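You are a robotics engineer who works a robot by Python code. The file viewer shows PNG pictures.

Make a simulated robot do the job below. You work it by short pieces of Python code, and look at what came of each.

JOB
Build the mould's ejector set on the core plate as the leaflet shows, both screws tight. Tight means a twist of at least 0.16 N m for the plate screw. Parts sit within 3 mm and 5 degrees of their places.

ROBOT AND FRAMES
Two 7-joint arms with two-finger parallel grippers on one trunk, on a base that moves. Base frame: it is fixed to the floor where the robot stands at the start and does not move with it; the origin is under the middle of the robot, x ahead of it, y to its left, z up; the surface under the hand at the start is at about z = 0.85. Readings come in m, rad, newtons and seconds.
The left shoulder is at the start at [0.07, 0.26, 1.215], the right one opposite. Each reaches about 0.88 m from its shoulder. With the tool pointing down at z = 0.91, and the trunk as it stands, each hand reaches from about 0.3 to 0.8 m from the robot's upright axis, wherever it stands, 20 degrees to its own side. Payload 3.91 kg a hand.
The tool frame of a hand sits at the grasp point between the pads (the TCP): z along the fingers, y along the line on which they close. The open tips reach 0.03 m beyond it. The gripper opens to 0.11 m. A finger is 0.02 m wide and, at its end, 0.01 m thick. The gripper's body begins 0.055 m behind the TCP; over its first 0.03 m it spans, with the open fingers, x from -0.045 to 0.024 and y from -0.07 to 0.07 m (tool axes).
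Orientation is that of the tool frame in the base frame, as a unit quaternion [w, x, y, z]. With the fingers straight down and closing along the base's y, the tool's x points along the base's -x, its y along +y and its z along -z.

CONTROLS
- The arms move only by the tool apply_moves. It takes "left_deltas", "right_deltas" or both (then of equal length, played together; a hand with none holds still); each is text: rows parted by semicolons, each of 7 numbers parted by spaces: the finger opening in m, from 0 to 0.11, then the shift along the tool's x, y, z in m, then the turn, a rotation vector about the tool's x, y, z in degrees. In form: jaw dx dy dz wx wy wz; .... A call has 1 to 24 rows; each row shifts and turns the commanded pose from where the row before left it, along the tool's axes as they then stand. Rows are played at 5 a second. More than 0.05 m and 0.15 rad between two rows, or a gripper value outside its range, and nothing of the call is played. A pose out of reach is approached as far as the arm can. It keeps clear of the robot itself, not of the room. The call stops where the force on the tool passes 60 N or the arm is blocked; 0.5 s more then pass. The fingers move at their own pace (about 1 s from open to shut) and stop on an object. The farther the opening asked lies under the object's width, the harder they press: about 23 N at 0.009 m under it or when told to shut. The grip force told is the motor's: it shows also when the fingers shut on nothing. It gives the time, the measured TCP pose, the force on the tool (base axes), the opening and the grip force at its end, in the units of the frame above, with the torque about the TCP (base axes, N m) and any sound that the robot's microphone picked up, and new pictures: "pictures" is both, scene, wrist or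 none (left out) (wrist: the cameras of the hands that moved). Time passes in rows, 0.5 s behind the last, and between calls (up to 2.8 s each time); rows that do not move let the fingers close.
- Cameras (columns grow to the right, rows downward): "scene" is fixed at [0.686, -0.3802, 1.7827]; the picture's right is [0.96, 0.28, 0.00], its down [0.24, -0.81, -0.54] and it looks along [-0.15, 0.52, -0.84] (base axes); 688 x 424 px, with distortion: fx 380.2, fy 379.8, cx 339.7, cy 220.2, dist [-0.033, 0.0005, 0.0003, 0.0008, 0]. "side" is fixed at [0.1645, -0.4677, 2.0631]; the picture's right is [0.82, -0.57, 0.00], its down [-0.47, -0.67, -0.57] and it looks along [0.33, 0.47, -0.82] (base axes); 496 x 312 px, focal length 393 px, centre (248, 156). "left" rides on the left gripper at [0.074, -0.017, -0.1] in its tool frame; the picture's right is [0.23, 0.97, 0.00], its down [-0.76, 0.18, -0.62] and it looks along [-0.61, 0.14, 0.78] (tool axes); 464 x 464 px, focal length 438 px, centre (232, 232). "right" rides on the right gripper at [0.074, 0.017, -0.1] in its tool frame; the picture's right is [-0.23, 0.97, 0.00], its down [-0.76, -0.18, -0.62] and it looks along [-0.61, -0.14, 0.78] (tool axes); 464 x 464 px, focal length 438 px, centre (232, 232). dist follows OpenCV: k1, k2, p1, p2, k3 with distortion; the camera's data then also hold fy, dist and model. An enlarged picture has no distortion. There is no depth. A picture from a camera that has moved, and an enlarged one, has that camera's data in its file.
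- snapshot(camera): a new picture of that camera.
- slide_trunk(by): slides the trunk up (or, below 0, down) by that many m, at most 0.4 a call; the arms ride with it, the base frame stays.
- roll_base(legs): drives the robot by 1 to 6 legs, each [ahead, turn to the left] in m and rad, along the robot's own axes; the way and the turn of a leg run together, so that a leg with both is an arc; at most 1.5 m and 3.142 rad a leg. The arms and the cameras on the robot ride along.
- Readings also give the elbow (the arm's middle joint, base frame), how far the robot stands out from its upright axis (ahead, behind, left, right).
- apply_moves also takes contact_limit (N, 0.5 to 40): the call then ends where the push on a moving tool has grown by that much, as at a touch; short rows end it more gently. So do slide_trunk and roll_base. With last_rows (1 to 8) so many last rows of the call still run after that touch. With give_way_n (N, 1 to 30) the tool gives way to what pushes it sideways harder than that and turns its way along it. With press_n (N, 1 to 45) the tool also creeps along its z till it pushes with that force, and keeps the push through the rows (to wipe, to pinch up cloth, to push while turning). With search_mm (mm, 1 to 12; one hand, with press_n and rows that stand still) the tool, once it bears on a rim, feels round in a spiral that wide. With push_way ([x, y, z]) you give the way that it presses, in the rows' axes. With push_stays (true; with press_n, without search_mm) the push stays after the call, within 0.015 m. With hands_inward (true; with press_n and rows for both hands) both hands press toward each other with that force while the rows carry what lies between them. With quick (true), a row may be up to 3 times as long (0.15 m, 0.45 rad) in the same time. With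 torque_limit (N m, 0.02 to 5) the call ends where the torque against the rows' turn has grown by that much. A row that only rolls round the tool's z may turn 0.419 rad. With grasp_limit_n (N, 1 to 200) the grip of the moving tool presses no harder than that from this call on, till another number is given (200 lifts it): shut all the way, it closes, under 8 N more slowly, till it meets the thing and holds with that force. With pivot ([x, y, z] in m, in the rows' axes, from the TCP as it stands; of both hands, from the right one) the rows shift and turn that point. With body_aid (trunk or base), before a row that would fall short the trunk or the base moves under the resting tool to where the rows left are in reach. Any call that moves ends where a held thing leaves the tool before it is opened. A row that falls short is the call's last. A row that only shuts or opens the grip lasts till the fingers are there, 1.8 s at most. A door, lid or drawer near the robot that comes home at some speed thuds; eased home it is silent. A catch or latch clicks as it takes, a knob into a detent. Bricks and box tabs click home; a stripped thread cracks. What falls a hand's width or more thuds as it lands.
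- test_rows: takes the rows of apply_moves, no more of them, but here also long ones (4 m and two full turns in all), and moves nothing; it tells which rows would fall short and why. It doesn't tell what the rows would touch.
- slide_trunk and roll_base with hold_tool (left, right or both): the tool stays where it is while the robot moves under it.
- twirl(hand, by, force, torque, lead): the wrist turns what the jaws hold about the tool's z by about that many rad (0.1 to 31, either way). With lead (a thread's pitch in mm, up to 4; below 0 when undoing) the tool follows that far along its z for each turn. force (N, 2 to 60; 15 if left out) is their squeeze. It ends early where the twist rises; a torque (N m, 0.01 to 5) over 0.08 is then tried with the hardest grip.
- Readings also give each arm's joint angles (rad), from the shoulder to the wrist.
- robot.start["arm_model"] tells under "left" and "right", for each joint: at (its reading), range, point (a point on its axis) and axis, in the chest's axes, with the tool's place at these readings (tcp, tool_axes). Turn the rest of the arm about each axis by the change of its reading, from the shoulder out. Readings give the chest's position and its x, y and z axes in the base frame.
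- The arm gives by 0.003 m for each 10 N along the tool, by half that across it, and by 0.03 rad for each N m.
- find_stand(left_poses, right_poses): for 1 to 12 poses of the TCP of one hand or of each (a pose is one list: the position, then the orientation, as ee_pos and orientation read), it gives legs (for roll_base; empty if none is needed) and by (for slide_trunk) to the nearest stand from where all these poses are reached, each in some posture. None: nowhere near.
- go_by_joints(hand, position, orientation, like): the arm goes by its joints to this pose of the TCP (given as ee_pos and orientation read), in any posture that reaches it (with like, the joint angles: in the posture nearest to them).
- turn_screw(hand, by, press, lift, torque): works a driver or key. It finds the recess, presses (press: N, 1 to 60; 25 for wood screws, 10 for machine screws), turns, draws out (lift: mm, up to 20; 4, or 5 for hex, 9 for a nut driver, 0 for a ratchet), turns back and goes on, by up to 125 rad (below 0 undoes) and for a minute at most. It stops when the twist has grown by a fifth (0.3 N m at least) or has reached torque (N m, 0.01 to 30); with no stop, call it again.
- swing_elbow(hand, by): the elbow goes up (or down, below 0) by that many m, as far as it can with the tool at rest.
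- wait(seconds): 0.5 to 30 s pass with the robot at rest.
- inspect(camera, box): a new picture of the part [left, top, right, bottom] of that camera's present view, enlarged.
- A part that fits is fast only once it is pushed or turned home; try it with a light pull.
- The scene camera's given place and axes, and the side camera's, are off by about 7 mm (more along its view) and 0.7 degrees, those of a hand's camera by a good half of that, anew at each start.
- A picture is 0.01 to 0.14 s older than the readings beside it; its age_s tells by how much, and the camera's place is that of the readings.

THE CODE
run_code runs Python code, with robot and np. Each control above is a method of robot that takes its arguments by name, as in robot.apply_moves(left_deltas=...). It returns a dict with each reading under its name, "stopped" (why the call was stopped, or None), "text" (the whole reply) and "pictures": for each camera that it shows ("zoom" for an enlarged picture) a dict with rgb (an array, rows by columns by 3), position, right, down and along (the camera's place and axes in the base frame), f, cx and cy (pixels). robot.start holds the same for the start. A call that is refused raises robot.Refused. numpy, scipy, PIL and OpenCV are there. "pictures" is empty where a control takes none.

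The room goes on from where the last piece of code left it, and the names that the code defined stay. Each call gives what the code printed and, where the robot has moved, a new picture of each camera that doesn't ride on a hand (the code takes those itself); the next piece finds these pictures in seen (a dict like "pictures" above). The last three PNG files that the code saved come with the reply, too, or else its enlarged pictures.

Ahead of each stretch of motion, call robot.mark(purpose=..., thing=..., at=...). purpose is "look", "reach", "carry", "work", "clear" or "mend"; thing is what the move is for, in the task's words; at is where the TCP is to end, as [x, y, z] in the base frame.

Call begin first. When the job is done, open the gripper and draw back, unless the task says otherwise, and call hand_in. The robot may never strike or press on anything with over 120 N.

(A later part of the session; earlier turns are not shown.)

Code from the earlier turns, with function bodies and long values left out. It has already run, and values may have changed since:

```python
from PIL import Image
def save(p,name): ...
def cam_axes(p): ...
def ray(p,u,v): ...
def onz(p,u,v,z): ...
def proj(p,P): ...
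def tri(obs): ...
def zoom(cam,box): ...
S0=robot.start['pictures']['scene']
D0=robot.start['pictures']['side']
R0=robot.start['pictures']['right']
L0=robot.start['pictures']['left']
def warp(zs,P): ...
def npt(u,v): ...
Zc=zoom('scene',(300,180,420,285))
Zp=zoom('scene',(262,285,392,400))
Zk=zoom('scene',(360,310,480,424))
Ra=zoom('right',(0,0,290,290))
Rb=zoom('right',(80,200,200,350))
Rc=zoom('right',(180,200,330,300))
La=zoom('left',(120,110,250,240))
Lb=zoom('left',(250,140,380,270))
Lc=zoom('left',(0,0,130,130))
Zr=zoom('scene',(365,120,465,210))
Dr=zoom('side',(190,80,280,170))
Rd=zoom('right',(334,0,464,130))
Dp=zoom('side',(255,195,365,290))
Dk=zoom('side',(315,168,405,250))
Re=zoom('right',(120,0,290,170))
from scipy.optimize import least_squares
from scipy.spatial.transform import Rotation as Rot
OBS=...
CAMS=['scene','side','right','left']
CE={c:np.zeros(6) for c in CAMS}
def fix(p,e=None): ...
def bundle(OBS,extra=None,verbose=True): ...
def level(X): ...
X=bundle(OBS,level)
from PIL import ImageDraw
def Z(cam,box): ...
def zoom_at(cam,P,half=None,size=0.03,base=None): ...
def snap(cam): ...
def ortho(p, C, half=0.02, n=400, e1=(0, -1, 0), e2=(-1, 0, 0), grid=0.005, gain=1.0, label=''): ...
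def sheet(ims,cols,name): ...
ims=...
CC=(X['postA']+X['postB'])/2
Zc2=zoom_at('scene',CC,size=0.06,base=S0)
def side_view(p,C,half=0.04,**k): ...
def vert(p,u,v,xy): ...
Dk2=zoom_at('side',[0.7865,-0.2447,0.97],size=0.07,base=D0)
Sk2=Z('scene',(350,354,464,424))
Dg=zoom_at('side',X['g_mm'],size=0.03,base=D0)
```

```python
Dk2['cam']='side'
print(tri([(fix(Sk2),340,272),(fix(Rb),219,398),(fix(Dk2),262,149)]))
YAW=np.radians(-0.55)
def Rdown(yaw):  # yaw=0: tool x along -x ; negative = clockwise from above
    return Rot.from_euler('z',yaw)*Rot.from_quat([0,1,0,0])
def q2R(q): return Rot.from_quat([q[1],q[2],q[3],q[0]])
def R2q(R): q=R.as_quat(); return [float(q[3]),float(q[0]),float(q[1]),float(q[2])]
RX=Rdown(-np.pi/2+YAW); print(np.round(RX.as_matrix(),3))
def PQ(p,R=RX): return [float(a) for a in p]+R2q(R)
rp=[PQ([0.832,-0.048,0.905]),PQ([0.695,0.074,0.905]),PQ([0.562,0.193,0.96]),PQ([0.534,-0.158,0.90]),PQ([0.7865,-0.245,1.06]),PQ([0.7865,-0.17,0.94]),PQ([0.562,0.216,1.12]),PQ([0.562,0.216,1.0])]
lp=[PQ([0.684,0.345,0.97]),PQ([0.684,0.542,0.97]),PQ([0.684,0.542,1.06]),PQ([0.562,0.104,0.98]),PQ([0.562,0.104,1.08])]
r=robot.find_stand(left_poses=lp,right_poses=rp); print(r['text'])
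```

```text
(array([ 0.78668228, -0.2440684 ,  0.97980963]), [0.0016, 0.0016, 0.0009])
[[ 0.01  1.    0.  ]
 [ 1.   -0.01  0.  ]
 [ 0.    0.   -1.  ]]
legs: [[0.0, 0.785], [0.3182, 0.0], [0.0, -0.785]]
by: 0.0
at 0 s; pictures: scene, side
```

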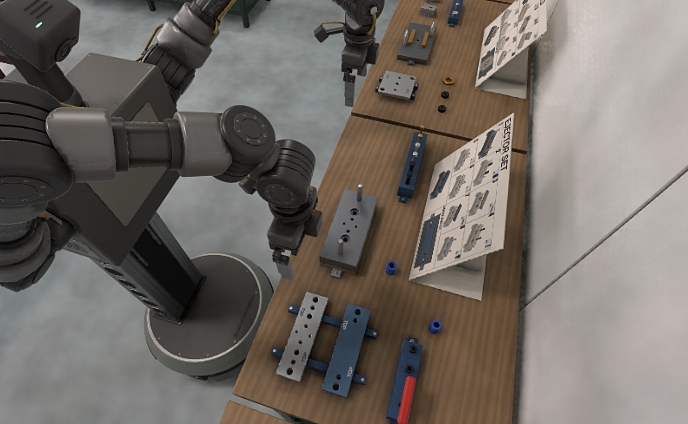

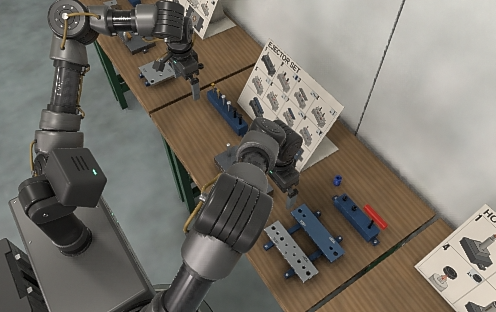

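```python
AM=robot.start['arm_model']
def rod(a,t):
    K=np.array([[0,-a[2],a[1]],[a[2],0,-a[0]],[-a[1],a[0],0]]); return np.eye(3)+np.sin(t)*K+(1-np.cos(t))*K@K
def fk(h,q,pts=False):
    m=AM[h]; R=np.eye(3); t=np.zeros(3); J=[]
    for i in range(7):
        a=np.array(m['axis'][i]); a=a/np.linalg.norm(a); p=np.array(m['point'][i])
        J.append((R@p+t,R@a))
        Ri=rod(a,q[i]-m['at'][i]); t=t+R@(p-Ri@p); R=R@Ri
    P=R@np.array(m['tcp'])+t; Rt=R@np.array(m['tool_axes']).T
    return (P,Rt,J)
def ik(h,P,R,q0,it=150,center=0.3):
    rg=np.array(AM[h]['range']); q=np.array(q0,float); mid=rg.mean(1); hw=(rg[:,1]-rg[:,0])/2
    for k in range(it):
        p,Rt,Js=fk(h,q); e=np.concatenate([P-p,0.3*Rot.from_matrix(R@Rt.T).as_rotvec()])
        J=np.array([np.concatenate([np.cross(a,p-o),0.3*a]) for o,a in Js]).T
        Jp=J.T@np.linalg.inv(J@J.T+1e-4*np.eye(6))
        u=(q-mid)/hw; g=-center*u**7*(k<it-15)
        dq=Jp@e+(np.eye(7)-Jp@J)@g; dq*=min(1,0.2/np.abs(dq).max())
        q=np.clip(q+dq,rg[:,0],rg[:,1])
    return q,np.linalg.norm(e),np.min(np.minimum(q-rg[:,0],rg[:,1]-q))
q0={h:np.array(robot.start[h+'_joint angles']) for h in ('left','right')}
for dx,dz in ((0,0),(0.08,0),(0.12,0),(0.12,-0.08),(0.16,0)):
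    print('dx',dx,'dz',dz)
    ch=np.array([dx,0,1.2153+dz])
    for h,ps in (('right',rp),('left',lp)):
        for p in ps:
            qs=q0[h].copy(); qs[6]+= 1.57 if h=='right' else -1.57
            q,e,mg=ik(h,np.array(p[:3])-ch,RX.as_matrix(),qs,it=70)
            print(' ',h,np.round(p[:3],2),round(e,4),round(mg,2),np.round(q,2))
```

```text
dx 0 dz 0
  right [ 0.83 -0.05  0.9 ] 0.2399 0.0 [ 1.49 -0.28 -2.57  0.03 -0.01  1.37 -1.3 ]
  right [0.7  0.07 0.9 ] 0.2034 0.0 [ 1.53 -0.4  -2.57  0.14 -0.03  1.34 -1.12]
  right [0.56 0.19 0.96] 0.1852 0.0 [ 1.83 -0.4  -2.55  0.7  -0.76  0.95 -1.43]
  right [ 0.53 -0.16  0.9 ] 0.0 0.3 [ 1.72  0.32 -2.02  1.66 -1.16  0.1  -1.8 ]
  right [ 0.79 -0.24  1.06] 0.2266 0.0 [ 1.74 -0.02 -2.57  0.13 -0.01  1.59 -1.57]
  right [ 0.79 -0.17  0.94] 0.2235 0.0 [ 1.56 -0.13 -2.57  0.1  -0.02  1.43 -1.47]
  right [0.56 0.22 1.12] 0.1712 0.0 [ 2.12 -0.4  -2.57  0.6  -0.28  1.35 -1.04]
  right [0.56 0.22 1.  ] 0.1987 0.0 [ 1.91 -0.4  -2.57  0.66 -0.62  1.08 -1.3 ]
  left [0.68 0.34 0.97] 0.0 0.17 [ 1.74  0.28 -2.24  0.67 -1.29  0.58  0.41]
  left [0.68 0.54 0.97] 0.1876 0.0 [ 1.72  0.4  -2.57  0.38 -0.69  1.26  0.53]
  left [0.68 0.54 1.06] 0.255 0.0 [ 1.96  0.38 -2.57  0.52 -0.76  1.36  0.46]
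  left [0.56 0.1  0.98] 0.0 0.29 [ 1.88  0.16 -2.04  1.52 -1.17  0.33  1.34]
  left [0.56 0.1  1.08] 0.0 0.29 [ 2.1   0.14 -2.08  1.51 -1.18  0.55  1.33]
dx 0.08 dz 0
  right [ 0.83 -0.05  0.9 ] 0.2236 0.0 [ 1.51 -0.31 -2.57  0.1  -0.03  1.38 -1.3 ]
  right [0.7  0.07 0.9 ] 0.0568 0.0 [ 1.67 -0.4  -2.52  0.62 -0.92  0.82 -1.78]
  right [0.56 0.19 0.96] 0.1164 0.0 [ 1.81 -0.4  -2.03  0.91 -1.2   0.51 -1.59]
  right [ 0.53 -0.16  0.9 ] 0.0 0.31 [ 1.73  0.37 -2.01  2.   -1.16 -0.02 -1.54]
  right [ 0.79 -0.24  1.06] 0.0374 0.0 [ 1.9  -0.01 -2.57  0.6  -1.14  1.05 -2.47]
  right [ 0.79 -0.17  0.94] 0.0004 0.0 [ 1.68 -0.11 -2.57  0.54 -1.01  0.89 -2.28]
  right [0.56 0.22 1.12] 0.1416 0.0 [ 2.29 -0.4  -2.27  0.97 -0.76  1.08 -1.26]
  right [0.56 0.22 1.  ] 0.1529 0.0 [ 1.95 -0.4  -2.13  0.9  -1.09  0.71 -1.49]
  left [0.68 0.34 0.97] 0.0 0.21 [ 1.86  0.58 -2.11  1.36 -1.25  0.31  0.76]
  left [0.68 0.54 0.97] 0.0 0.13 [ 1.8   0.71 -2.19  0.84 -1.33  0.44  0.12]
  left [0.68 0.54 1.06] 0.0 0.05 [ 1.99  0.63 -2.39  0.8  -1.41  0.62  0.06]
  left [0.56 0.1  0.98] 0.0 0.32 [ 1.92  0.23 -2.    1.89 -1.14  0.22  1.62]
  left [0.56 0.1  1.08] 0.0 0.33 [ 2.16  0.24 -1.99  1.88 -1.14  0.46  1.62]
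dx 0.12 dz 0
  right [ 0.83 -0.05  0.9 ] 0.1764 0.0 [ 1.59 -0.34 -2.57  0.35 -0.44  1.21 -1.64]
  right [0.7  0.07 0.9 ] 0.0 0.03 [ 1.65 -0.37 -2.1   0.81 -1.2   0.44 -1.89]
  right [0.56 0.19 0.96] 0.0901 0.0 [ 1.8  -0.4  -1.91  1.08 -1.25  0.39 -1.48]
  right [ 0.53 -0.16  0.9 ] 0.0 0.31 [ 1.74  0.37 -2.02  2.15 -1.16 -0.08 -1.4 ]
  right [ 0.79 -0.24  1.06] 0.0 0.23 [ 1.98  0.18 -2.32  0.98 -1.24  0.7  -2.37]
  right [ 0.79 -0.17  0.94] 0.0 0.28 [ 1.73  0.08 -2.17  0.89 -1.19  0.49 -2.27]
  right [0.56 0.22 1.12] 0.1183 0.0 [ 2.31 -0.4  -2.08  1.07 -0.92  0.96 -1.29]
  right [0.56 0.22 1.  ] 0.1268 0.0 [ 1.94 -0.4  -1.96  1.03 -1.19  0.56 -1.44]
  left [0.68 0.34 0.97] 0.0 0.22 [ 1.89  0.67 -2.09  1.58 -1.25  0.25  0.88]
  left [0.68 0.54 0.97] 0.0 0.14 [ 1.87  0.87 -2.15  1.15 -1.33  0.32  0.25]
  left [0.68 0.54 1.06] 0.0 0.06 [ 2.1   0.8  -2.32  1.12 -1.41  0.48  0.22]
  left [0.56 0.1  0.98] 0.0 0.33 [ 1.94  0.24 -1.98  2.05 -1.13  0.18  1.76]
  left [0.56 0.1  1.08] 0.0 0.34 [ 2.18  0.26 -1.94  2.04 -1.12  0.43  1.76]
dx 0.12 dz -0.08
  right [ 0.83 -0.05  0.9 ] 0.1469 0.0 [ 1.75 -0.34 -2.57  0.45 -0.59  1.24 -1.75]
  right [0.7  0.07 0.9 ] 0.0 0.05 [ 1.85 -0.35 -2.13  0.92 -1.18  0.59 -1.81]
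  right [0.56 0.19 0.96] 0.0821 0.0 [ 2.05 -0.4  -1.94  1.13 -1.16  0.63 -1.4 ]
  right [ 0.53 -0.16  0.9 ] 0.0 0.29 [ 1.95  0.38 -1.99  2.22 -1.15  0.12 -1.34]
  right [ 0.79 -0.24  1.06] 0.0 0.04 [ 2.12  0.09 -2.52  0.89 -1.23  0.97 -2.43]
  right [ 0.79 -0.17  0.94] 0.0 0.25 [ 1.9   0.06 -2.25  0.94 -1.22  0.64 -2.26]
  right [0.56 0.22 1.12] 0.1152 0.0 [ 2.52 -0.4  -2.23  1.04 -0.57  1.23 -1.08]
  right [0.56 0.22 1.  ] 0.12 0.0 [ 2.19 -0.4  -2.03  1.07 -1.04  0.83 -1.35]
  left [0.68 0.34 0.97] 0.0 0.18 [ 2.09  0.63 -2.18  1.58 -1.28  0.41  0.87]
  left [0.68 0.54 0.97] 0.0 0.07 [ 2.08  0.81 -2.31  1.13 -1.4   0.46  0.23]
  left [0.68 0.54 1.06] 0.0001 0.0 [ 2.25  0.67 -2.52  1.01 -1.47  0.68  0.11]
  left [0.56 0.1  0.98] 0.0 0.34 [ 2.13  0.26 -1.95  2.05 -1.12  0.38  1.77]
  left [0.56 0.1  1.08] 0.0 0.32 [ 2.35  0.26 -1.93  1.96 -1.14  0.64  1.69]
dx 0.16 dz 0
  right [ 0.83 -0.05  0.9 ] 0.0 0.05 [ 1.63 -0.29 -2.52  0.53 -0.99  0.82 -2.08]
  right [0.7  0.07 0.9 ] 0.0 0.12 [ 1.68 -0.28 -2.    1.09 -1.2   0.3  -1.72]
  right [0.56 0.19 0.96] 0.0777 0.0 [ 1.81 -0.4  -1.85  1.24 -1.26  0.32 -1.34]
  right [ 0.53 -0.16  0.9 ] 0.0 0.22 [ 1.74  0.35 -2.03  2.29 -1.16 -0.14 -1.25]
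  right [ 0.79 -0.24  1.06] 0.0 0.23 [ 2.04  0.31 -2.21  1.27 -1.24  0.56 -2.22]
  right [ 0.79 -0.17  0.94] 0.0 0.28 [ 1.77  0.2  -2.09  1.21 -1.18  0.35 -2.11]
  right [0.56 0.22 1.12] 0.0983 0.0 [ 2.33 -0.4  -1.94  1.19 -1.01  0.87 -1.23]
  right [0.56 0.22 1.  ] 0.1108 0.0 [ 1.94 -0.4  -1.86  1.18 -1.22  0.47 -1.33]
  left [0.68 0.34 0.97] 0.0 0.22 [ 1.92  0.74 -2.09  1.77 -1.25  0.19  0.98]
  left [0.68 0.54 0.97] 0.0 0.13 [ 1.93  0.99 -2.15  1.37 -1.34  0.24  0.34]
  left [0.68 0.54 1.06] 0.0 0.05 [ 2.19  0.92 -2.32  1.36 -1.42  0.4   0.32]
  left [0.56 0.1  0.98] 0.0 0.32 [ 1.95  0.23 -1.96  2.19 -1.12  0.13  1.91]
  left [0.56 0.1  1.08] 0.0 0.32 [ 2.19  0.27 -1.89  2.19 -1.11  0.41  1.91]
at 0 s; pictures: none, as the robot has not moved
```

```python
import time
print('table edge',onz(fix(S0),352,113,0.861),onz(fix(S0),234,393,0.861))
rp=[PQ([0.832,-0.048,0.905]),PQ([0.832,-0.048,1.0]),PQ([0.695,0.074,0.905]),PQ([0.562,0.193,0.96]),PQ([0.534,-0.158,0.90]),PQ([0.7865,-0.245,1.06]),PQ([0.562,0.216,1.12]),PQ([0.562,0.216,1.0])]
lp=[PQ([0.684,0.345,0.97]),PQ([0.684,0.542,0.97]),PQ([0.684,0.542,1.06]),PQ([0.562,0.104,0.98]),PQ([0.562,0.104,1.08])]
def evalstand(bx,by,th,dz=0,verbose=False):
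    Rb_=Rot.from_euler('z',th).as_matrix(); ch=np.array([bx,by,1.2153+dz]); out=[]
    for h,ps in (('right',rp),('left',lp)):
        for p in ps:
            qs=np.array([1.9,0.2,-2.1,1.4,-1.2,0.4,-1.5 if h=='right' else 0.6])
            q,e,mg=ik(h,Rb_.T@(np.array(p[:3])-ch),Rb_.T@RX.as_matrix(),qs,it=45)
            out.append(round(mg if e<0.002 else -e,2))
            if verbose: print(h,np.round(p[:3],2),np.round(q,2))
    return out
for s in (0.12,0.15,0.18):
    for th in (0.3,0.4,0.5,0.6):
        bx=s*np.sin(th)/th; by=s*(1-np.cos(th))/th
        print(s,th,round(bx,3),round(by,3),[float(a) for a in evalstand(bx,by,th)])
```

```text
table edge [0.43425906 0.63349875 0.861     ] [ 0.42501352 -0.32288463  0.861     ]
0.12 0.3 0.118 0.018 [0.26, 0.22, 0.3, 0.27, 0.06, 0.13, 0.22, 0.22, 0.25, 0.2, -0.01, 0.25, 0.27]
0.12 0.4 0.117 0.024 [0.26, 0.2, 0.29, 0.34, -0.01, 0.07, 0.35, 0.34, 0.23, -0.07, -0.12, 0.12, 0.14]
0.12 0.5 0.115 0.029 [0.24, 0.18, 0.28, 0.33, -0.05, 0.0, 0.34, 0.34, 0.07, -0.17, -0.19, -0.01, 0.01]
0.12 0.6 0.113 0.035 [0.22, 0.14, 0.26, 0.32, -0.07, -0.05, 0.32, 0.33, -0.07, -0.22, -0.21, -0.08, -0.07]
0.15 0.3 0.148 0.022 [0.27, 0.23, 0.31, 0.27, -0.02, 0.12, 0.24, 0.22, 0.27, 0.19, 0.14, 0.26, 0.29]
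0.15 0.4 0.146 0.03 [0.26, 0.21, 0.3, 0.35, -0.06, 0.05, 0.36, 0.35, 0.26, 0.2, 0.07, 0.14, 0.17]
0.15 0.5 0.144 0.037 [0.24, 0.18, 0.28, 0.34, -0.09, 0.0, 0.36, 0.35, 0.21, -0.05, -0.09, 0.01, 0.04]
0.15 0.6 0.141 0.044 [0.22, 0.14, 0.26, 0.33, -0.12, -0.11, 0.34, 0.34, -0.02, -0.16, -0.17, -0.06, -0.05]
0.18 0.3 0.177 0.027 [0.27, 0.24, 0.31, 0.25, -0.07, 0.11, 0.24, 0.21, 0.28, 0.2, 0.16, 0.26, 0.3]
0.18 0.4 0.175 0.036 [0.26, 0.21, 0.3, 0.36, -0.11, 0.02, 0.37, 0.34, 0.28, 0.21, 0.17, 0.14, 0.18]
0.18 0.5 0.173 0.044 [0.24, 0.18, 0.28, 0.35, -0.14, -0.01, 0.37, 0.36, 0.27, 0.21, 0.14, 0.02, 0.06]
0.18 0.6 0.169 0.052 [0.21, 0.13, 0.26, 0.33, -0.16, -0.17, 0.36, 0.35, 0.1, -0.02, -0.06, -0.05, -0.03]
at 0 s; pictures: none, as the robot has not moved
```

```python
for s in (0.115,0.13,0.145):
    for th in (0.22,0.25,0.28):
        bx=s*np.sin(th)/th; by=s*(1-np.cos(th))/th
        print(s,th,round(bx,3),round(by,3),[float(a) for a in evalstand(bx,by,th)])
s,th=0.13,0.26; bx=s*np.sin(th)/th; by=s*(1-np.cos(th))/th
evalstand(bx,by,th,verbose=True)
def tr(p):
    Rb_=Rot.from_euler('z',th); return PQ(Rb_.inv().apply(np.array(p[:3])-[bx,by,0]),Rb_.inv()*q2R(p[3:]))
print(robot.find_stand(left_poses=[tr(p) for p in lp],right_poses=[tr(p) for p in rp])['text'])
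```

```text
0.115 0.22 0.114 0.013 [0.28, 0.23, 0.29, 0.16, 0.15, 0.16, 0.1, 0.1, 0.25, 0.16, 0.12, 0.34, 0.36]
0.115 0.25 0.114 0.014 [0.26, 0.22, 0.29, 0.21, 0.12, 0.15, 0.15, 0.15, 0.25, 0.17, 0.05, 0.31, 0.33]
0.115 0.28 0.114 0.016 [0.26, 0.22, 0.3, 0.25, 0.1, 0.14, 0.19, 0.19, 0.24, 0.2, -0.01, 0.27, 0.29]
0.13 0.22 0.129 0.014 [0.27, 0.23, 0.3, 0.16, 0.1, 0.16, 0.11, 0.11, 0.25, 0.17, 0.12, 0.35, 0.37]
0.13 0.25 0.129 0.016 [0.26, 0.23, 0.3, 0.2, 0.07, 0.15, 0.16, 0.15, 0.26, 0.17, 0.12, 0.32, 0.34]
0.13 0.28 0.128 0.018 [0.26, 0.22, 0.3, 0.25, 0.04, 0.13, 0.2, 0.19, 0.26, 0.17, 0.14, 0.28, 0.3]
0.145 0.22 0.144 0.016 [0.27, 0.23, 0.3, 0.16, 0.05, 0.16, 0.12, 0.11, 0.26, 0.18, 0.13, 0.35, 0.38]
0.145 0.25 0.143 0.018 [0.27, 0.23, 0.3, 0.2, 0.02, 0.14, 0.16, 0.15, 0.26, 0.18, 0.13, 0.32, 0.35]
0.145 0.28 0.143 0.02 [0.27, 0.23, 0.3, 0.24, -0.0, 0.13, 0.21, 0.19, 0.26, 0.18, 0.13, 0.28, 0.31]
right [ 0.83 -0.05  0.9 ] [ 1.66  0.24 -2.1   0.92 -1.2   0.37 -2.14]
right [ 0.83 -0.05  1.  ] [ 1.86  0.23 -2.2   1.01 -1.24  0.53 -2.1 ]
right [0.7  0.07 0.9 ] [ 1.71  0.13 -2.01  1.43 -1.17  0.19 -1.56]
right [0.56 0.19 0.96] [ 1.86 -0.18 -1.95  1.56 -1.14  0.29 -1.12]
right [ 0.53 -0.16  0.9 ] [ 1.74  0.72 -2.08  2.45 -1.21 -0.22 -1.21]
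right [ 0.79 -0.24  1.06] [ 2.13  0.71 -2.26  1.44 -1.32  0.44 -2.23]
right [0.56 0.22 1.12] [ 2.23 -0.23 -1.94  1.44 -1.12  0.7  -1.15]
right [0.56 0.22 1.  ] [ 1.95 -0.24 -1.94  1.48 -1.14  0.4  -1.13]
left [0.68 0.34 0.97] [ 1.83  0.22 -2.08  1.26 -1.21  0.38  0.77]
left [0.68 0.54 0.97] [ 1.76  0.37 -2.19  0.79 -1.29  0.51  0.17]
left [0.68 0.54 1.06] [ 1.94  0.3  -2.38  0.77 -1.34  0.73  0.14]
left [0.56 0.1  0.98] [ 1.92 -0.1  -1.93  1.76 -1.12  0.27  1.58]
left [0.56 0.1  1.08] [ 2.16 -0.07 -1.89  1.76 -1.1   0.51  1.59]
legs: [[0.075, 0.0]]
by: 0.1
at 0 s; pictures: scene, side
```

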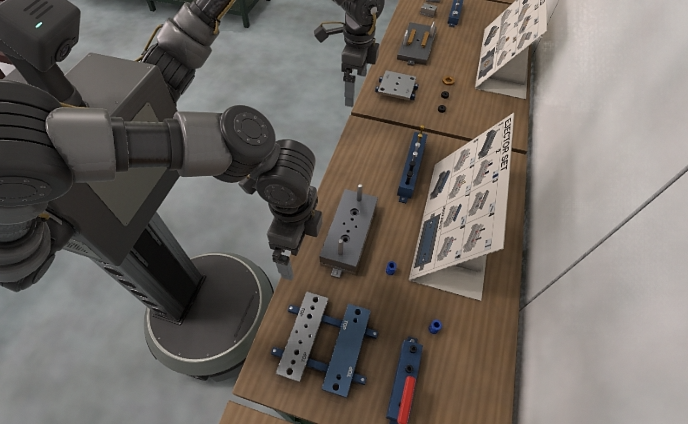

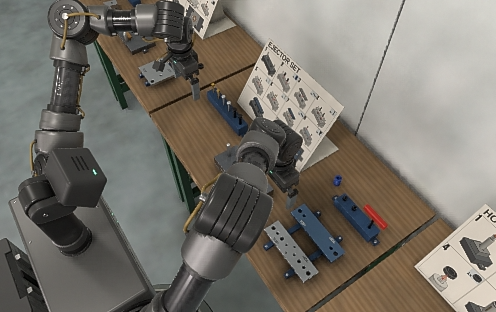

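```python
def chk(s,th,dz=0):
    bx=s*np.sin(th)/th; by=s*(1-np.cos(th))/th; Rb_=Rot.from_euler('z',th); out=[]
    for h,ps in (('right',rp),('left',lp)):
        for p in ps:
            pp=PQ(Rb_.inv().apply(np.array(p[:3])-[bx,by,dz]),Rb_.inv()*q2R(p[3:]))
            r=robot.find_stand(**{h+'_poses':[pp]})
            if r.get('legs') or r.get('by'): out.append((h,np.round(p[:3],2).tolist(),r.get('legs'),r.get('by')))
    return out
t=time.time()
print(chk(0.13,0.26)); print(time.time()-t)
print(chk(0.125,0.22,0.05))
```

```text
[('right', [0.83, -0.05, 0.9], [[0.075, 0.0]], 0.0), ('right', [0.83, -0.05, 1.0], [[0.075, 0.0]], 0.0), ('left', [0.68, 0.54, 0.97], [[0.075, 0.0]], 0.0), ('left', [0.68, 0.54, 1.06], [[0.075, 0.0]], 0.0), ('left', [0.56, 0.1, 0.98], [], 0.1), ('left', [0.56, 0.1, 1.08], [[0.0, -1.571], [0.075, 0.0], [0.0, 1.571]], 0.0)]
2.011988878250122
[('right', [0.83, -0.05, 0.9], [[0.075, 0.0]], -0.1), ('right', [0.83, -0.05, 1.0], [[0.075, 0.0]], 0.0), ('right', [0.7, 0.07, 0.9], [], -0.1), ('left', [0.68, 0.34, 0.97], [], -0.1), ('left', [0.68, 0.54, 0.97], [[0.075, 0.0]], 0.0), ('left', [0.68, 0.54, 1.06], [[0.075, 0.0]], 0.0), ('left', [0.56, 0.1, 1.08], [], 0.1)]
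at 0 s; pictures: scene, side
```

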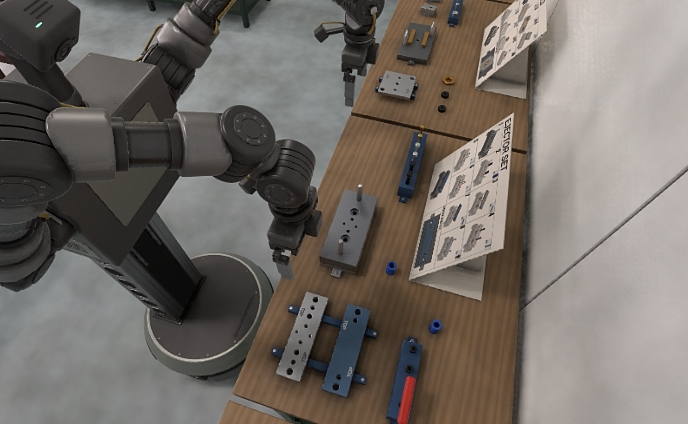

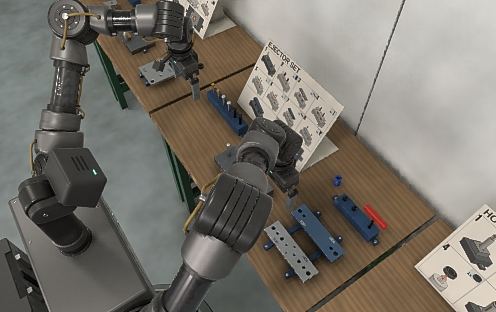

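```python
ST=dict(robot.start)
def pose(h): return np.array(ST[h+'_ee_pos'],float),q2R(ST[h+'_orientation'])
def rows_from(p,R,pts):
    out=[]
    for P,Rn,j in pts:
        d=R.inv().apply(np.array(P)-p); w=np.degrees((R.inv()*Rn).as_rotvec())
        out.append(' '.join(['%.4f'%j]+['%.5f'%a for a in d]+['%.3f'%a for a in w])); p=np.array(P,float); R=Rn
    return '; '.join(out)
def tst(s,th,h,ps):
    bx=s*np.sin(th)/th; by=s*(1-np.cos(th))/th; Rb_=Rot.from_euler('z',th)
    pts=[(Rb_.inv().apply(np.array(p)-[bx,by,0]),Rb_.inv()*RX,0.05) for p in ps]
    print(h,robot.test_rows(**{h+'_deltas':rows_from(*pose(h),pts)})['text'])
for s,th in ((0.125,0.24),(0.145,0.24)):
    tst(s,th,'right',[[0.695,0.074,1.0],[0.695,0.074,0.905],[0.562,0.193,1.04],[0.562,0.193,0.96],[0.832,-0.048,1.0],[0.832,-0.048,0.905],[0.534,-0.158,1.0],[0.534,-0.158,0.9],[0.7865,-0.245,1.08],[0.562,0.216,1.12]])
    tst(s,th,'left',[[0.684,0.345,1.06],[0.684,0.345,0.97],[0.684,0.542,1.06],[0.684,0.542,0.97],[0.562,0.104,1.08],[0.562,0.104,0.98]])
```

```text
right every row is in reach
left left hand would fall short: row 5, 6 (row 5: the arm would meet the other arm; short by 0.018 m and 0.0 rad; another posture of the arm reaches the last pose; with body_aid the robot looks for a place from which the rows are in reach)
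right right hand would fall short: row 7, 8 (row 7: joint 4 at its end (1 is at the shoulder); short by 0.02 m and 0.0 rad; another posture of the arm reaches the last pose; with body_aid the robot looks for a place from which the rows are in reach)
left left hand would fall short: row 5 (row 5: the arm would meet the other arm; short by 0.013 m and 0.0 rad; another posture of the arm reaches the last pose; with body_aid the robot looks for a place from which the rows are in reach)
at 0 s; pictures: scene, side
```

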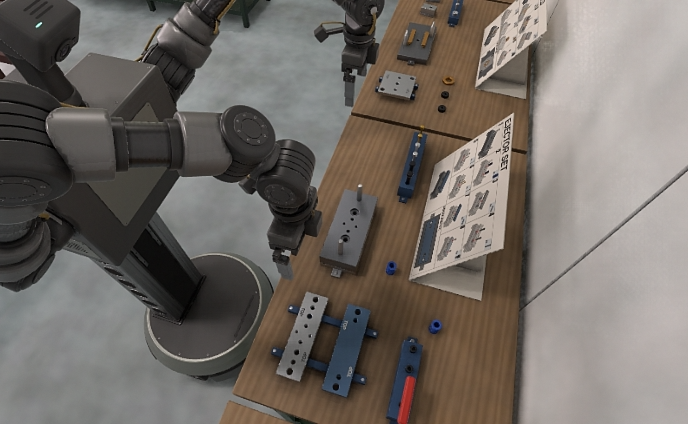

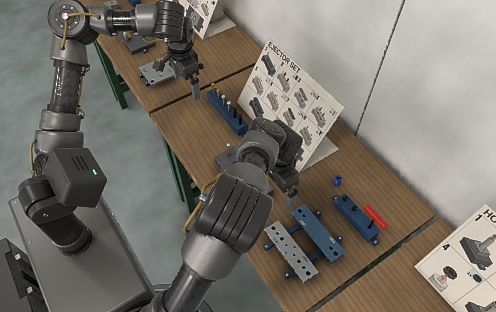

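```python
print(tri([(fix(Zr),437,205),(fix(Dr),254,76),(fix(L0),262,225)]))
print('BR',onz(fix(Zc),541,399,0.863), tri([(fix(Zc),541,399),(fix(R0),396,184)]))
print('TR',tri([(fix(S0),503,248),(fix(D0),343.5,107)]))
print('back',tri([(fix(S0),481,299.5),(fix(R0),394,295)]))
g=Z('scene',(290,0,430,115)); save(g,'a.png')
g2=Z('side',(140,10,250,115)); save(g2,'b.png')
tst(0.105,0.24,'right',[[0.562,0.193,1.04],[0.562,0.193,0.96],[0.832,-0.048,1.0],[0.832,-0.048,0.905],[0.562,0.216,1.12]])
tst(0.105,0.26,'left',[[0.684,0.345,1.06],[0.684,0.345,0.97],[0.684,0.542,1.06],[0.684,0.542,0.97]])
```

```text
(array([0.7510783 , 0.47442685, 0.86786005]), [0.0022, 0.0011, 0.0013])
BR [0.74941354 0.06222935 0.863     ] (array([0.74935757, 0.06238044, 0.86139329]), [0.0006, 0.0006])
TR (array([0.90154539, 0.06594187, 1.11338441]), [0.0011, 0.0011])
back (array([0.93696553, 0.06072814, 0.85987587]), [0.0013, 0.0013])
right every row is in reach
left left hand would fall short: row 3 (row 3: joint 3 at its end (1 is at the shoulder); short by 0.01 m and 0.0 rad; another posture of the arm reaches the last pose; with body_aid the robot looks for a place from which the rows are in reach)
at 0 s; pictures: scene, side, a.png, b.png
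```

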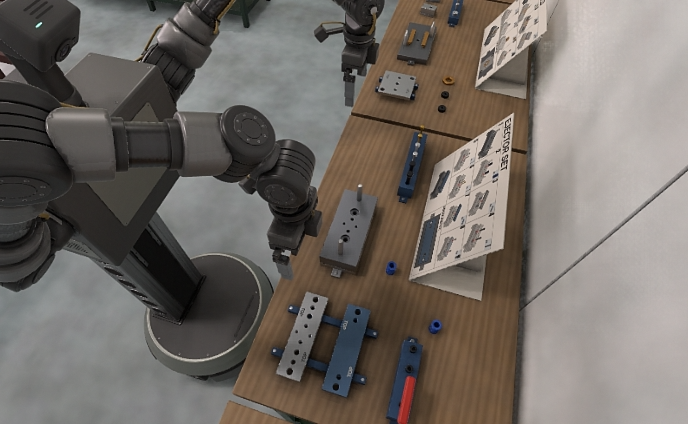

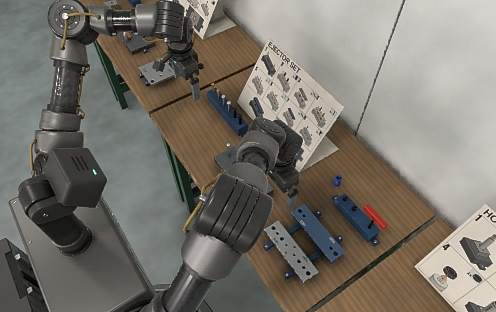

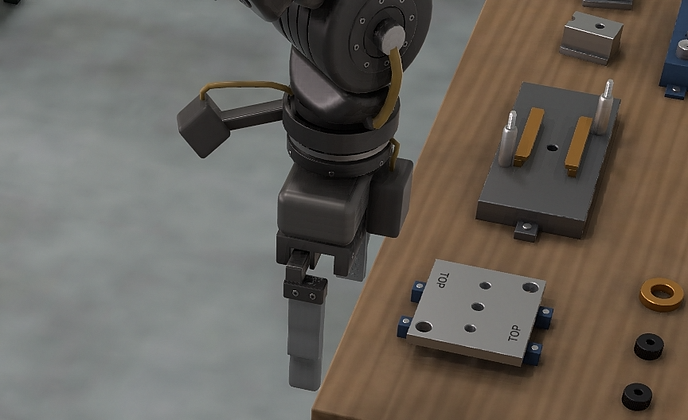

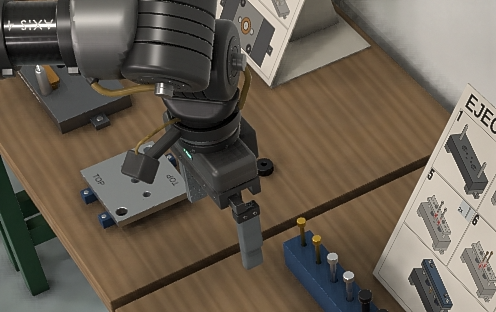

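```python
def upd(r,show=True,h=None):
    for k,v in r.items():
        if k not in('pictures','text'): ST[k]=v
    if show:
        for hh in ([h] if h else ['left','right']):
            R=q2R(ST[hh+'_orientation']); zt=R.apply([0,0,1]); xt=R.apply([1,0,0])
            print(hh,'t',ST['time'],'p',np.round(ST[hh+'_ee_pos'],4),'z',np.round(zt[:2],4),'yaw',round(np.degrees(np.arctan2(-xt[1],-xt[0])),2),'F',ST[hh+'_force'],'M',ST[hh+'_moment'],'jaw',ST[hh+'_opening'],ST[hh+'_finger_force'],'stop:',r.get('stopped'))
    return r
robot.mark(purpose='reach',thing='spring',at=[0.649,0.06,1.18])
r=upd(robot.roll_base(legs=[[0.125,0.23]])); print(r['text'])
R1=snap('right'); L1=snap('left'); save(R1,'a.png'); save(L1,'b.png')
```

```text
left t 1.9 p [0.5307 0.4972 1.2003] z [0. 0.] yaw 13.1 F [-0.4, -0.1, -0.1] M [0.02, 0.0, -0.03] jaw 0.1101 0.0 stop: None
right t 1.9 p [0.6468 0.0582 1.182 ] z [0.002  0.0002] yaw 13.1 F [0.7, -0.2, 0.4] M [0.02, 0.01, -0.04] jaw 0.1102 0.0 stop: None
time: 1.9
left_ee_pos: [0.5307, 0.4972, 1.2003]
left_orientation: [0.0, -0.114, 0.993, 0.0]
left_force: [-0.4, -0.1, -0.1]
left_moment: [0.02, 0.0, -0.03]
left_opening: 0.1101
left_finger_force: 0.0
left_joint angles: [2.482, 0.649, -2.299, 1.625, -1.461, 0.675, 2.318]
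left_elbow: [0.2881, 0.5352, 1.4549]
right_ee_pos: [0.6468, 0.0582, 1.182]
right_orientation: [0.001, -0.114, 0.993, 0.0]
right_force: [0.7, -0.2, 0.4]
right_moment: [0.02, 0.01, -0.04]
right_opening: 0.1102
right_finger_force: 0.0
right_joint angles: [2.548, -0.04, -2.485, 1.635, -0.548, 0.922, -3.011]
right_elbow: [0.4667, -0.1367, 1.5131]
trunk travel left (down, up): [-0.725, 0.215]
robot x, y, heading: [0.1209, 0.0136, 0.226]
stands out: [0.568, 0.284, 0.554, 0.326]
chest position: [0.1223, 0.0124, 1.2134]
chest axes: [[0.9738, 0.2273, 0.001], [-0.2273, 0.9738, 0.0006], [-0.0008, -0.0008, 1.0]]
at 2 s; pictures: scene, side, a.png, b.png
```

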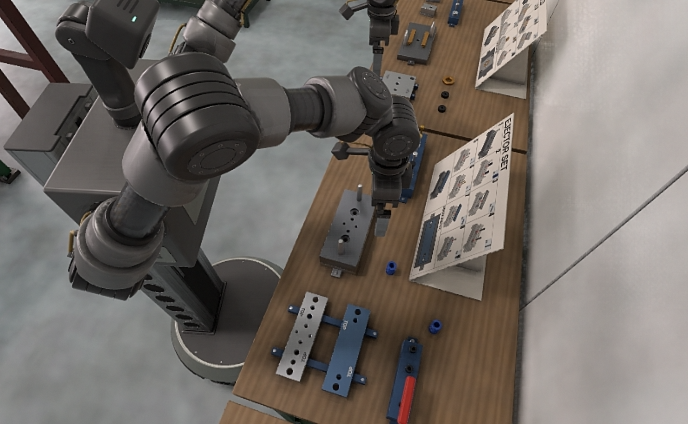

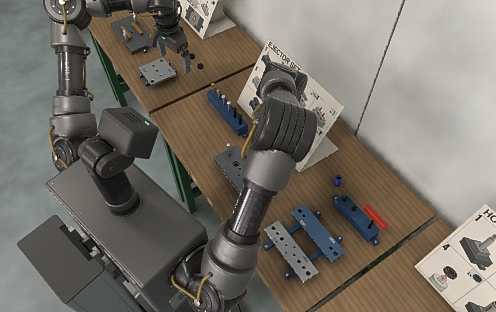

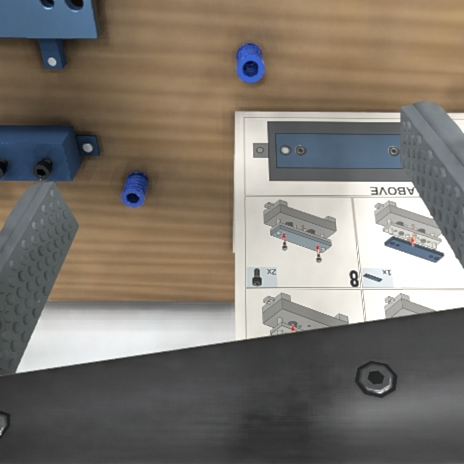

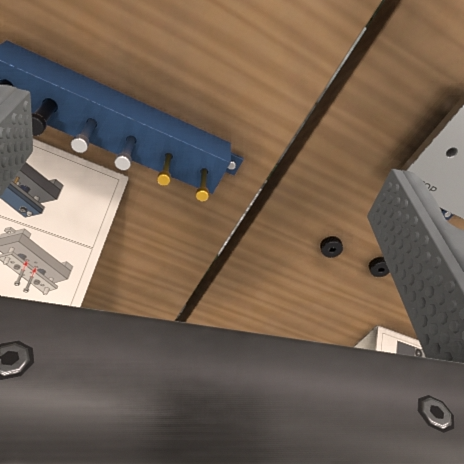

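```python
from scipy.ndimage import map_coordinates, gaussian_filter
from scipy.optimize import minimize
def fitcirc(p,C,r,search=0.003,arc=None,gain=1.3,rtol=0.0006,label=''):
    half=r+search+0.004; n=300; s=2*half/n
    im=ortho(p,C,half=half,n=n,grid=0,gain=gain).astype(float)
    sg=max(1.0,0.00015/s)
    gx=np.stack([gaussian_filter(im[...,c],sg,order=(0,1)) for c in range(3)],-1); gy=np.stack([gaussian_filter(im[...,c],sg,order=(1,0)) for c in range(3)],-1)
    th=np.linspace(0,2*np.pi,90,endpoint=False) if arc is None else np.radians(np.linspace(arc[0],arc[1],90))
    ct,st=np.cos(th),np.sin(th)
    def score(x):
        u=n/2-.5+(x[0]+x[2]*ct)/s; v=n/2-.5+(x[1]+x[2]*st)/s
        g=np.stack([map_coordinates(gx[...,c],[v,u],order=1)*ct+map_coordinates(gy[...,c],[v,u],order=1)*st for c in range(3)],-1)
        return -np.mean(np.sqrt(np.linalg.norm(g,axis=1)))+(max(0,abs(x[2]-r)-rtol)*1e4)
    g=np.arange(-search,search+1e-9,0.0003)
    best=min(((score((a,b,r)),a,b) for a in g for b in g))
    x0=np.array([best[1],best[2],r])
    o=minimize(score,x0,method='Nelder-Mead',options=dict(initial_simplex=np.vstack([x0,x0+np.eye(3)*2e-4]),xatol=1e-5,fatol=1e-4)).x
    P=np.array(C,float)+o[0]*np.array([0,-1,0])+o[1]*np.array([-1,0,0])
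    I=Image.fromarray(im.astype(np.uint8)); D=ImageDraw.Draw(I)
    for t in th[::3]:
        u=n/2-.5+(o[0]+o[2]*np.cos(t))/s; v=n/2-.5+(o[1]+o[2]*np.sin(t))/s; D.ellipse([u-1,v-1,u+1,v+1],fill=(255,0,0))
    D.line([n/2-5,n/2,n/2+5,n/2],fill=(0,255,0)); D.line([n/2,n/2-5,n/2,n/2+5],fill=(0,255,0))
    D.text((3,3),'%s dx %.1f dy %.1f D %.1f'%(label,(P-C)[0]*1e3,(P-C)[1]*1e3,o[2]*2e3),fill=(255,255,0))
    return P,proj(fix(p),P),np.array(I)
RAD={'spr1':.0122,'spr2':.0122,'sc1':.0079,'sc2':.0079,'k1':.0088,'k2':.0088,'s1':.0069,'s2':.0069,'b1':.0059,'b2':.0059,'kb':.004,'rb1':.004,'postA':.0049,'postB':.0049,'g1':.008,'g2':.008,'u1':.0075,'u2':.0075}
def measure(cam,names,base=None,name='a.png',add=False,search=0.003,cols=5):
    b=base if base is not None else snap(cam); ims=[]; out={}
    for nm in names:
        u,v=proj(fix(b),X[nm]); h,w=b['rgb'].shape[:2]
        if not(8<u<w-8 and 8<v<h-8): print(nm,'out of view'); continue
        z=zoom_at(cam,X[nm],size=RAD[nm]+search+0.006,base=b)
        P,uv,im=fitcirc(z,X[nm],RAD[nm],label=nm+' '+cam,search=search); ims.append(im); out[nm]=(z,uv[0],uv[1],P)
    if ims and name: sheet(ims,min(cols,len(ims)),name)
    return out
def accept(m,names=None):
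    for nm in (names or m): OBS.setdefault(nm,[]).append(m[nm][:3])
X['spr1']=np.array([0.6954,0.0742,0.894])
m1=measure('right',['spr1','spr2','sc1','kb','rb1'],R1,'a.png')
m2=measure('left',['s1','s2','b1','b2'],L1,'b.png')
m3=measure('scene',['spr1','postA','postB'],S0,'c.png')
```

```text
at 2 s; pictures: a.png, b.png, c.png
```

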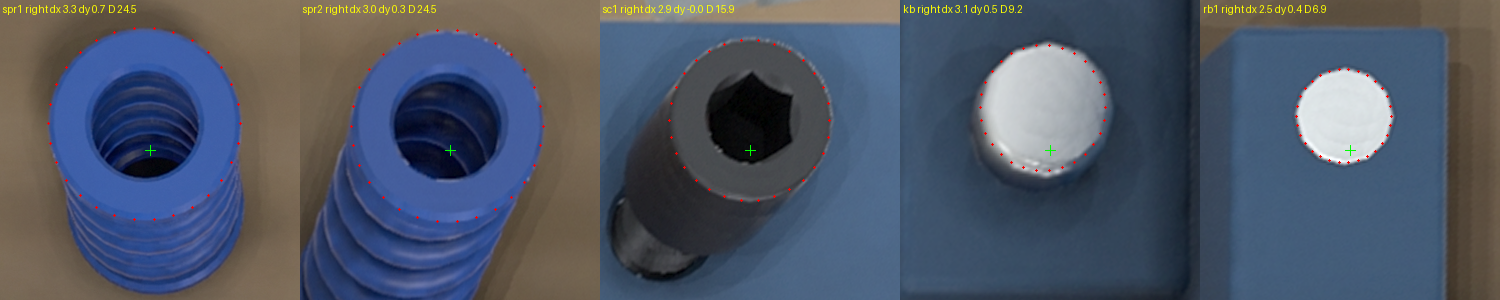

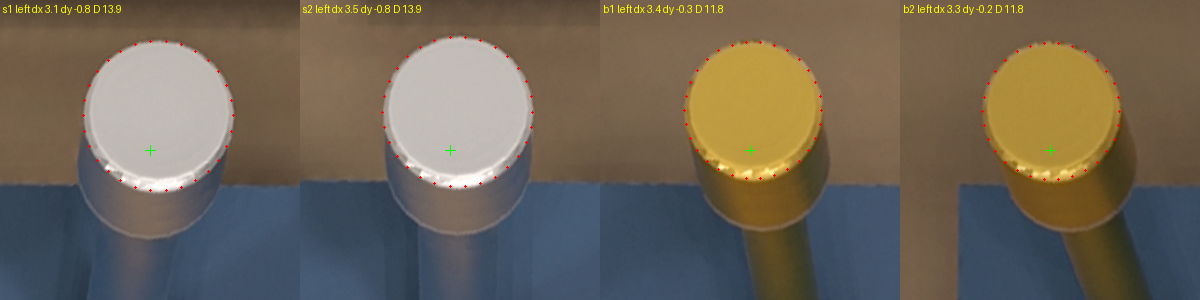

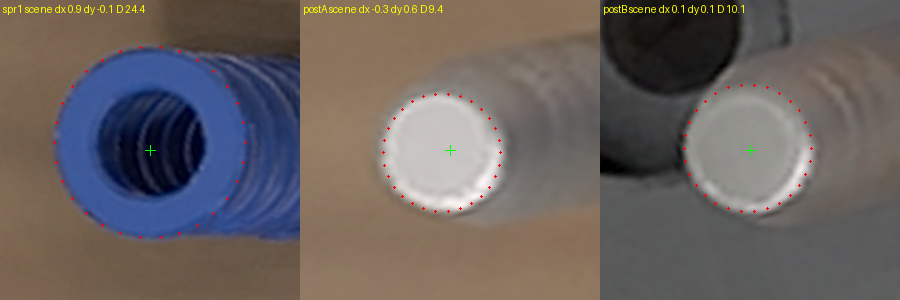

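```python
ODO=np.zeros(3); NZ={}
for ob in OBS.values():
    for p,u,v in ob: p['ep']=0
for p in (R0,L0,Rb): p['ep']=0
def key(p): return (p['cam'],)+tuple(np.round(p['position'],5))
def fix(p,e=None,odo=None,nz=None):
    e=CE[p['cam']] if e is None else e; odo=ODO if odo is None else odo
    if p['cam'] in('left','right'):
        e=e+(NZ.get(key(p),np.zeros(6)) if nz is None else nz)
    A=cam_axes(p); q=dict(p)
    pos=np.array(p['position'])+A.T@e[:3]; M=A.T@Rot.from_rotvec(e[3:]).as_matrix()
    if p['cam'] in('scene','side') or p.get('ep',1)==0:
        c,s=np.cos(odo[2]),np.sin(odo[2]); Rz=np.array([[c,-s,0],[s,c,0],[0,0,1]]); o=np.array([0.6,0.1,0])
        pos=Rz@(pos-o)+o+[odo[0],odo[1],0]; M=Rz@M
    q['position']=pos; q['right'],q['down'],q['along']=M.T
    return q
from scipy.sparse import lil_matrix
def bundle(OBS,extra=None,verbose=True):
    global ODO
    names=[n for n in OBS if len({key(o[0]) for o in OBS[n]})>1]
    X0=np.array([tri([(fix(p),u,v) for p,u,v in OBS[n]])[0] for n in names])
    pics={}
    for i,n in enumerate(names):
        for p,u,v in OBS[n]:
            d=pics.setdefault(key(p),dict(p=p,idx=[],xy=[],f=[],n=[]))
            o,dr=ray(p,u,v); c=cam_axes(p)@dr; d['idx'].append(i); d['xy'].append(c[:2]/c[2]); d['n'].append(n)
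            dist=np.linalg.norm(X0[i]-o); d['f'].append(min(p['f'],dist/0.00012))
    hk=[k for k in pics if k[0] in('left','right')]
    sig={'scene':[.005,.005,.008]+[.008]*3,'side':[.005,.005,.008]+[.008]*3,'right':[.0025]*3+[.0045]*3,'left':[.0025]*3+[.0045]*3}
    nsig=np.array([.0003]*3+[.001]*3); n0=27+6*len(hk)
    def res(x,det=False):
        E={c:x[6*i:6*i+6] for i,c in enumerate(CAMS)}; odo=x[24:27]; N=dict(zip(hk,x[27:n0].reshape(-1,6))); Xs=x[n0:].reshape(-1,3); out=[]; dd=[]
        for k,d in pics.items():
            q=fix(d['p'],E[k[0]],odo,N.get(k)); c=(Xs[d['idx']]-q['position'])@cam_axes(q).T
            r=(c[:,:2]/c[:,2:]-np.array(d['xy']))*np.array(d['f'])[:,None]; out.append(r.ravel())
            if det: dd+=[(n,k[0],np.round(a,1).tolist()) for n,a in zip(d['n'],r) if np.abs(a).max()>2.5]
        for c in CAMS: out.append(E[c]/np.array(sig[c]))
        out.append(odo/[.005,.005,.01])
        for k in hk: out.append(N[k]/nsig)
        if extra: out.append(np.array(extra(dict(zip(names,Xs)))))
        return dd if det else np.concatenate(out)
    x0=np.concatenate([CE[c] for c in CAMS]+[ODO]+[NZ.get(k,np.zeros(6)) for k in hk]+[X0.ravel()])
    s=least_squares(res,x0,x_scale=0.001,loss='soft_l1',f_scale=2,max_nfev=25)
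    for i,c in enumerate(CAMS): CE[c]=s.x[6*i:6*i+6].copy()
    ODO=s.x[24:27].copy()
    for k,v in zip(hk,s.x[27:n0].reshape(-1,6)): NZ[k]=v.copy()
    X.update(dict(zip(names,s.x[n0:].reshape(-1,3))))
    if verbose:
        print('cost',round(s.cost,1),'odo',np.round(ODO*1e3,2))
        for c in CAMS: print(c,np.round(CE[c][:3]*1000,1),np.round(np.degrees(CE[c][3:]),2))
        print('nz',[(k[0][0],np.round(NZ[k]*1e3,1).tolist()) for k in hk][-4:])
        print(res(s.x,True))
accept(m1,['spr1','spr2','sc1','rb1']); accept(m2); accept(m3,['spr1'])
bundle(OBS,level)
def show(*ns):
    for n in ns: print(n,np.round(X[n],4))
show('spr1','spr2','postA','postB','g1','g2','k1','b2')
```

```text
cost 40.1 odo [ 2.49 -0.13 -0.58]
scene [-0.7 -2.4 -2.9] [ 0.09  0.11 -0.43]
side [-2.6 -3.  -1.3] [-0.06 -0.22 -0.23]
right [-0.7  0.1 -1. ] [-0.03  0.02  0.11]
left [-0.6 -0.3  2.4] [0.04 0.07 0.03]
nz [('l', [-0.1, 0.0, -0.0, -0.0, -0.2, 0.0]), ('r', [0.0, 0.0, -0.0, -0.1, 0.3, 0.1]), ('l', [0.1, -0.0, 0.1, 0.1, 0.3, 0.0]), ('r', [-0.1, -0.0, 0.0, 0.1, -0.2, -0.0])]
[('r_c1', 'side', [-0.7, 2.6]), ('kr1', 'side', [1.2, -3.5])]
spr1 [0.6991 0.0751 0.8926]
spr2 [ 0.8348 -0.0475  0.8937]
postA [0.5659 0.2381 0.978 ]
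postB [0.5641 0.0604 0.978 ]
g1 [ 0.5374 -0.0679  0.8861]
g2 [ 0.5353 -0.2462  0.8861]
k1 [0.6855 0.3458 0.949 ]
b2 [0.688  0.5431 0.9478]
at 2 s; pictures: none, as the robot has not moved
```

```python
from scipy.spatial.transform import Slerp
def path(h,wps,R1=None,jaw=None,v=0.035,blend=0.03,rot=(0,1),jw=(0,1),n=None,start=None,ease=True):
    p0,R0_=pose(h) if start is None else start[:2]
    j0=JAW[h] if start is None else start[2]; j1=j0 if jaw is None else jaw
    R1=R0_ if R1 is None else R1
    W=[np.array(p0,float)]+[np.array(w,float) for w in wps]
    pts=[W[0]]
    for i in range(1,len(W)-1):
        a,b,c=W[i-1],W[i],W[i+1]; la,lc=np.linalg.norm(b-a),np.linalg.norm(c-b)
        bl=blend[i-1] if isinstance(blend,(list,tuple)) else blend
        s=b+(a-b)/la*min(bl,la*(0.5 if i>1 else 0.9)); e=b+(c-b)/lc*min(bl,lc*(0.5 if i<len(W)-2 else 0.9))
        pts+=[(1-t)**2*s+2*t*(1-t)*b+t*t*e for t in np.linspace(0,1,12)]
    pts.append(W[-1]); pts=np.array(pts); L=np.concatenate([[0],np.cumsum(np.linalg.norm(np.diff(pts,axis=0),axis=1))])
    ang=(R0_.inv()*R1).magnitude(); sl=Slerp([0,1],Rot.concatenate([R0_,R1]))
    def make(n):
        w=np.array([min(1,(k+1)/3,(n-k)/3.5) if ease else 1 for k in range(n)]); s=np.cumsum(w)/w.sum(); out=[]
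        for t in s:
            P=np.array([np.interp(t*L[-1],L,pts[:,k]) for k in range(3)])
            out.append((P,sl(float(np.clip((t-rot[0])/(rot[1]-rot[0]),0,1))),j0+(j1-j0)*float(np.clip((t-jw[0])/(jw[1]-jw[0]),0,1))))
        return out,w.max()/w.sum()
    if n is None:
        for n in range(1,60):
            out,m=make(n)
            if m*L[-1]<=v and m*ang/(rot[1]-rot[0])<=0.14: break
    return make(n)[0]
JAW={'left':0.11,'right':0.11}
def clean(h,pts):
    # avoid jaw changes under 3 mm between rows
    out=[]; j=JAW[h]; jf=pts[-1][2]
    for P,R,jj in pts:
        if abs(jj-j)>=0.0035 and (abs(jj-jf)>=0.0035 or jj==jf) or jj==jf: j=jj
        out.append((P,R,j))
    return out
def play(show=True,test=False,**kw):
    hs={h:clean(h,kw.pop(h)) for h in ('left','right') if h in kw}
    n=max(len(p) for p in hs.values())
    for h in hs: hs[h]=hs[h]+[hs[h][-1]]*(n-len(hs[h]))
    assert n<=24,n
    a={h+'_deltas':rows_from(*pose(h),hs[h]) for h in hs}
    t=robot.test_rows(**a)['text']
    if test: print(n,t); return
    if 'every row is in reach' not in t: raise Exception(t)
    r=robot.apply_moves(**a,**kw)
    for h in hs: JAW[h]=hs[h][-1][2]
    upd(r,show,list(hs)[0] if len(hs)==1 else None)
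    if show:
        for h in hs: print('  err mm',np.round((np.array(ST[h+'_ee_pos'])-hs[h][-1][0])*1e3,1),'rot',np.round(np.degrees((pose(h)[1]*hs[h][-1][1].inv()).as_rotvec()),2),'rows',n)
        ex=[l for l in r['text'].split('\n') if not l.startswith(('left_','right_','time','trunk','robot x','stands','chest'))]
        if ex: print('  ',ex)
    return r
def mark(p,t,at): robot.mark(purpose=p,thing=t,at=[float(a) for a in at])
T=X['spr1'].copy(); T[2]=0.955
mark('reach','spring',[T[0],T[1],0.908])
r=play(right=path('right',[[T[0],T[1],1.03],T],RX,0.045,blend=0.06,rot=(0,0.9)))
R2=snap('right'); save(R2,'b.png')
m1=measure('right',['spr1','spr2','sc1','sc2','rb1','u1','u2'],R2,'a.png',cols=4)
```

```text
right t 5.8 p [0.7001 0.0759 0.9563] z [-0.0014  0.0014] yaw -90.65 F [0.5, 0.2, 0.1] M [0.03, 0.02, 0.01] jaw 0.0453 0.0 stop: None
  err mm [1.  0.8 1.3] rot [ 0.08  0.08 -0.1 ] rows 17
   ["right joints allow a turn about the tool's z of: [4.712, -1.745]"]
spr2 out of view
u2 out of view
at 6 s; pictures: scene, side, b.png, a.png
```

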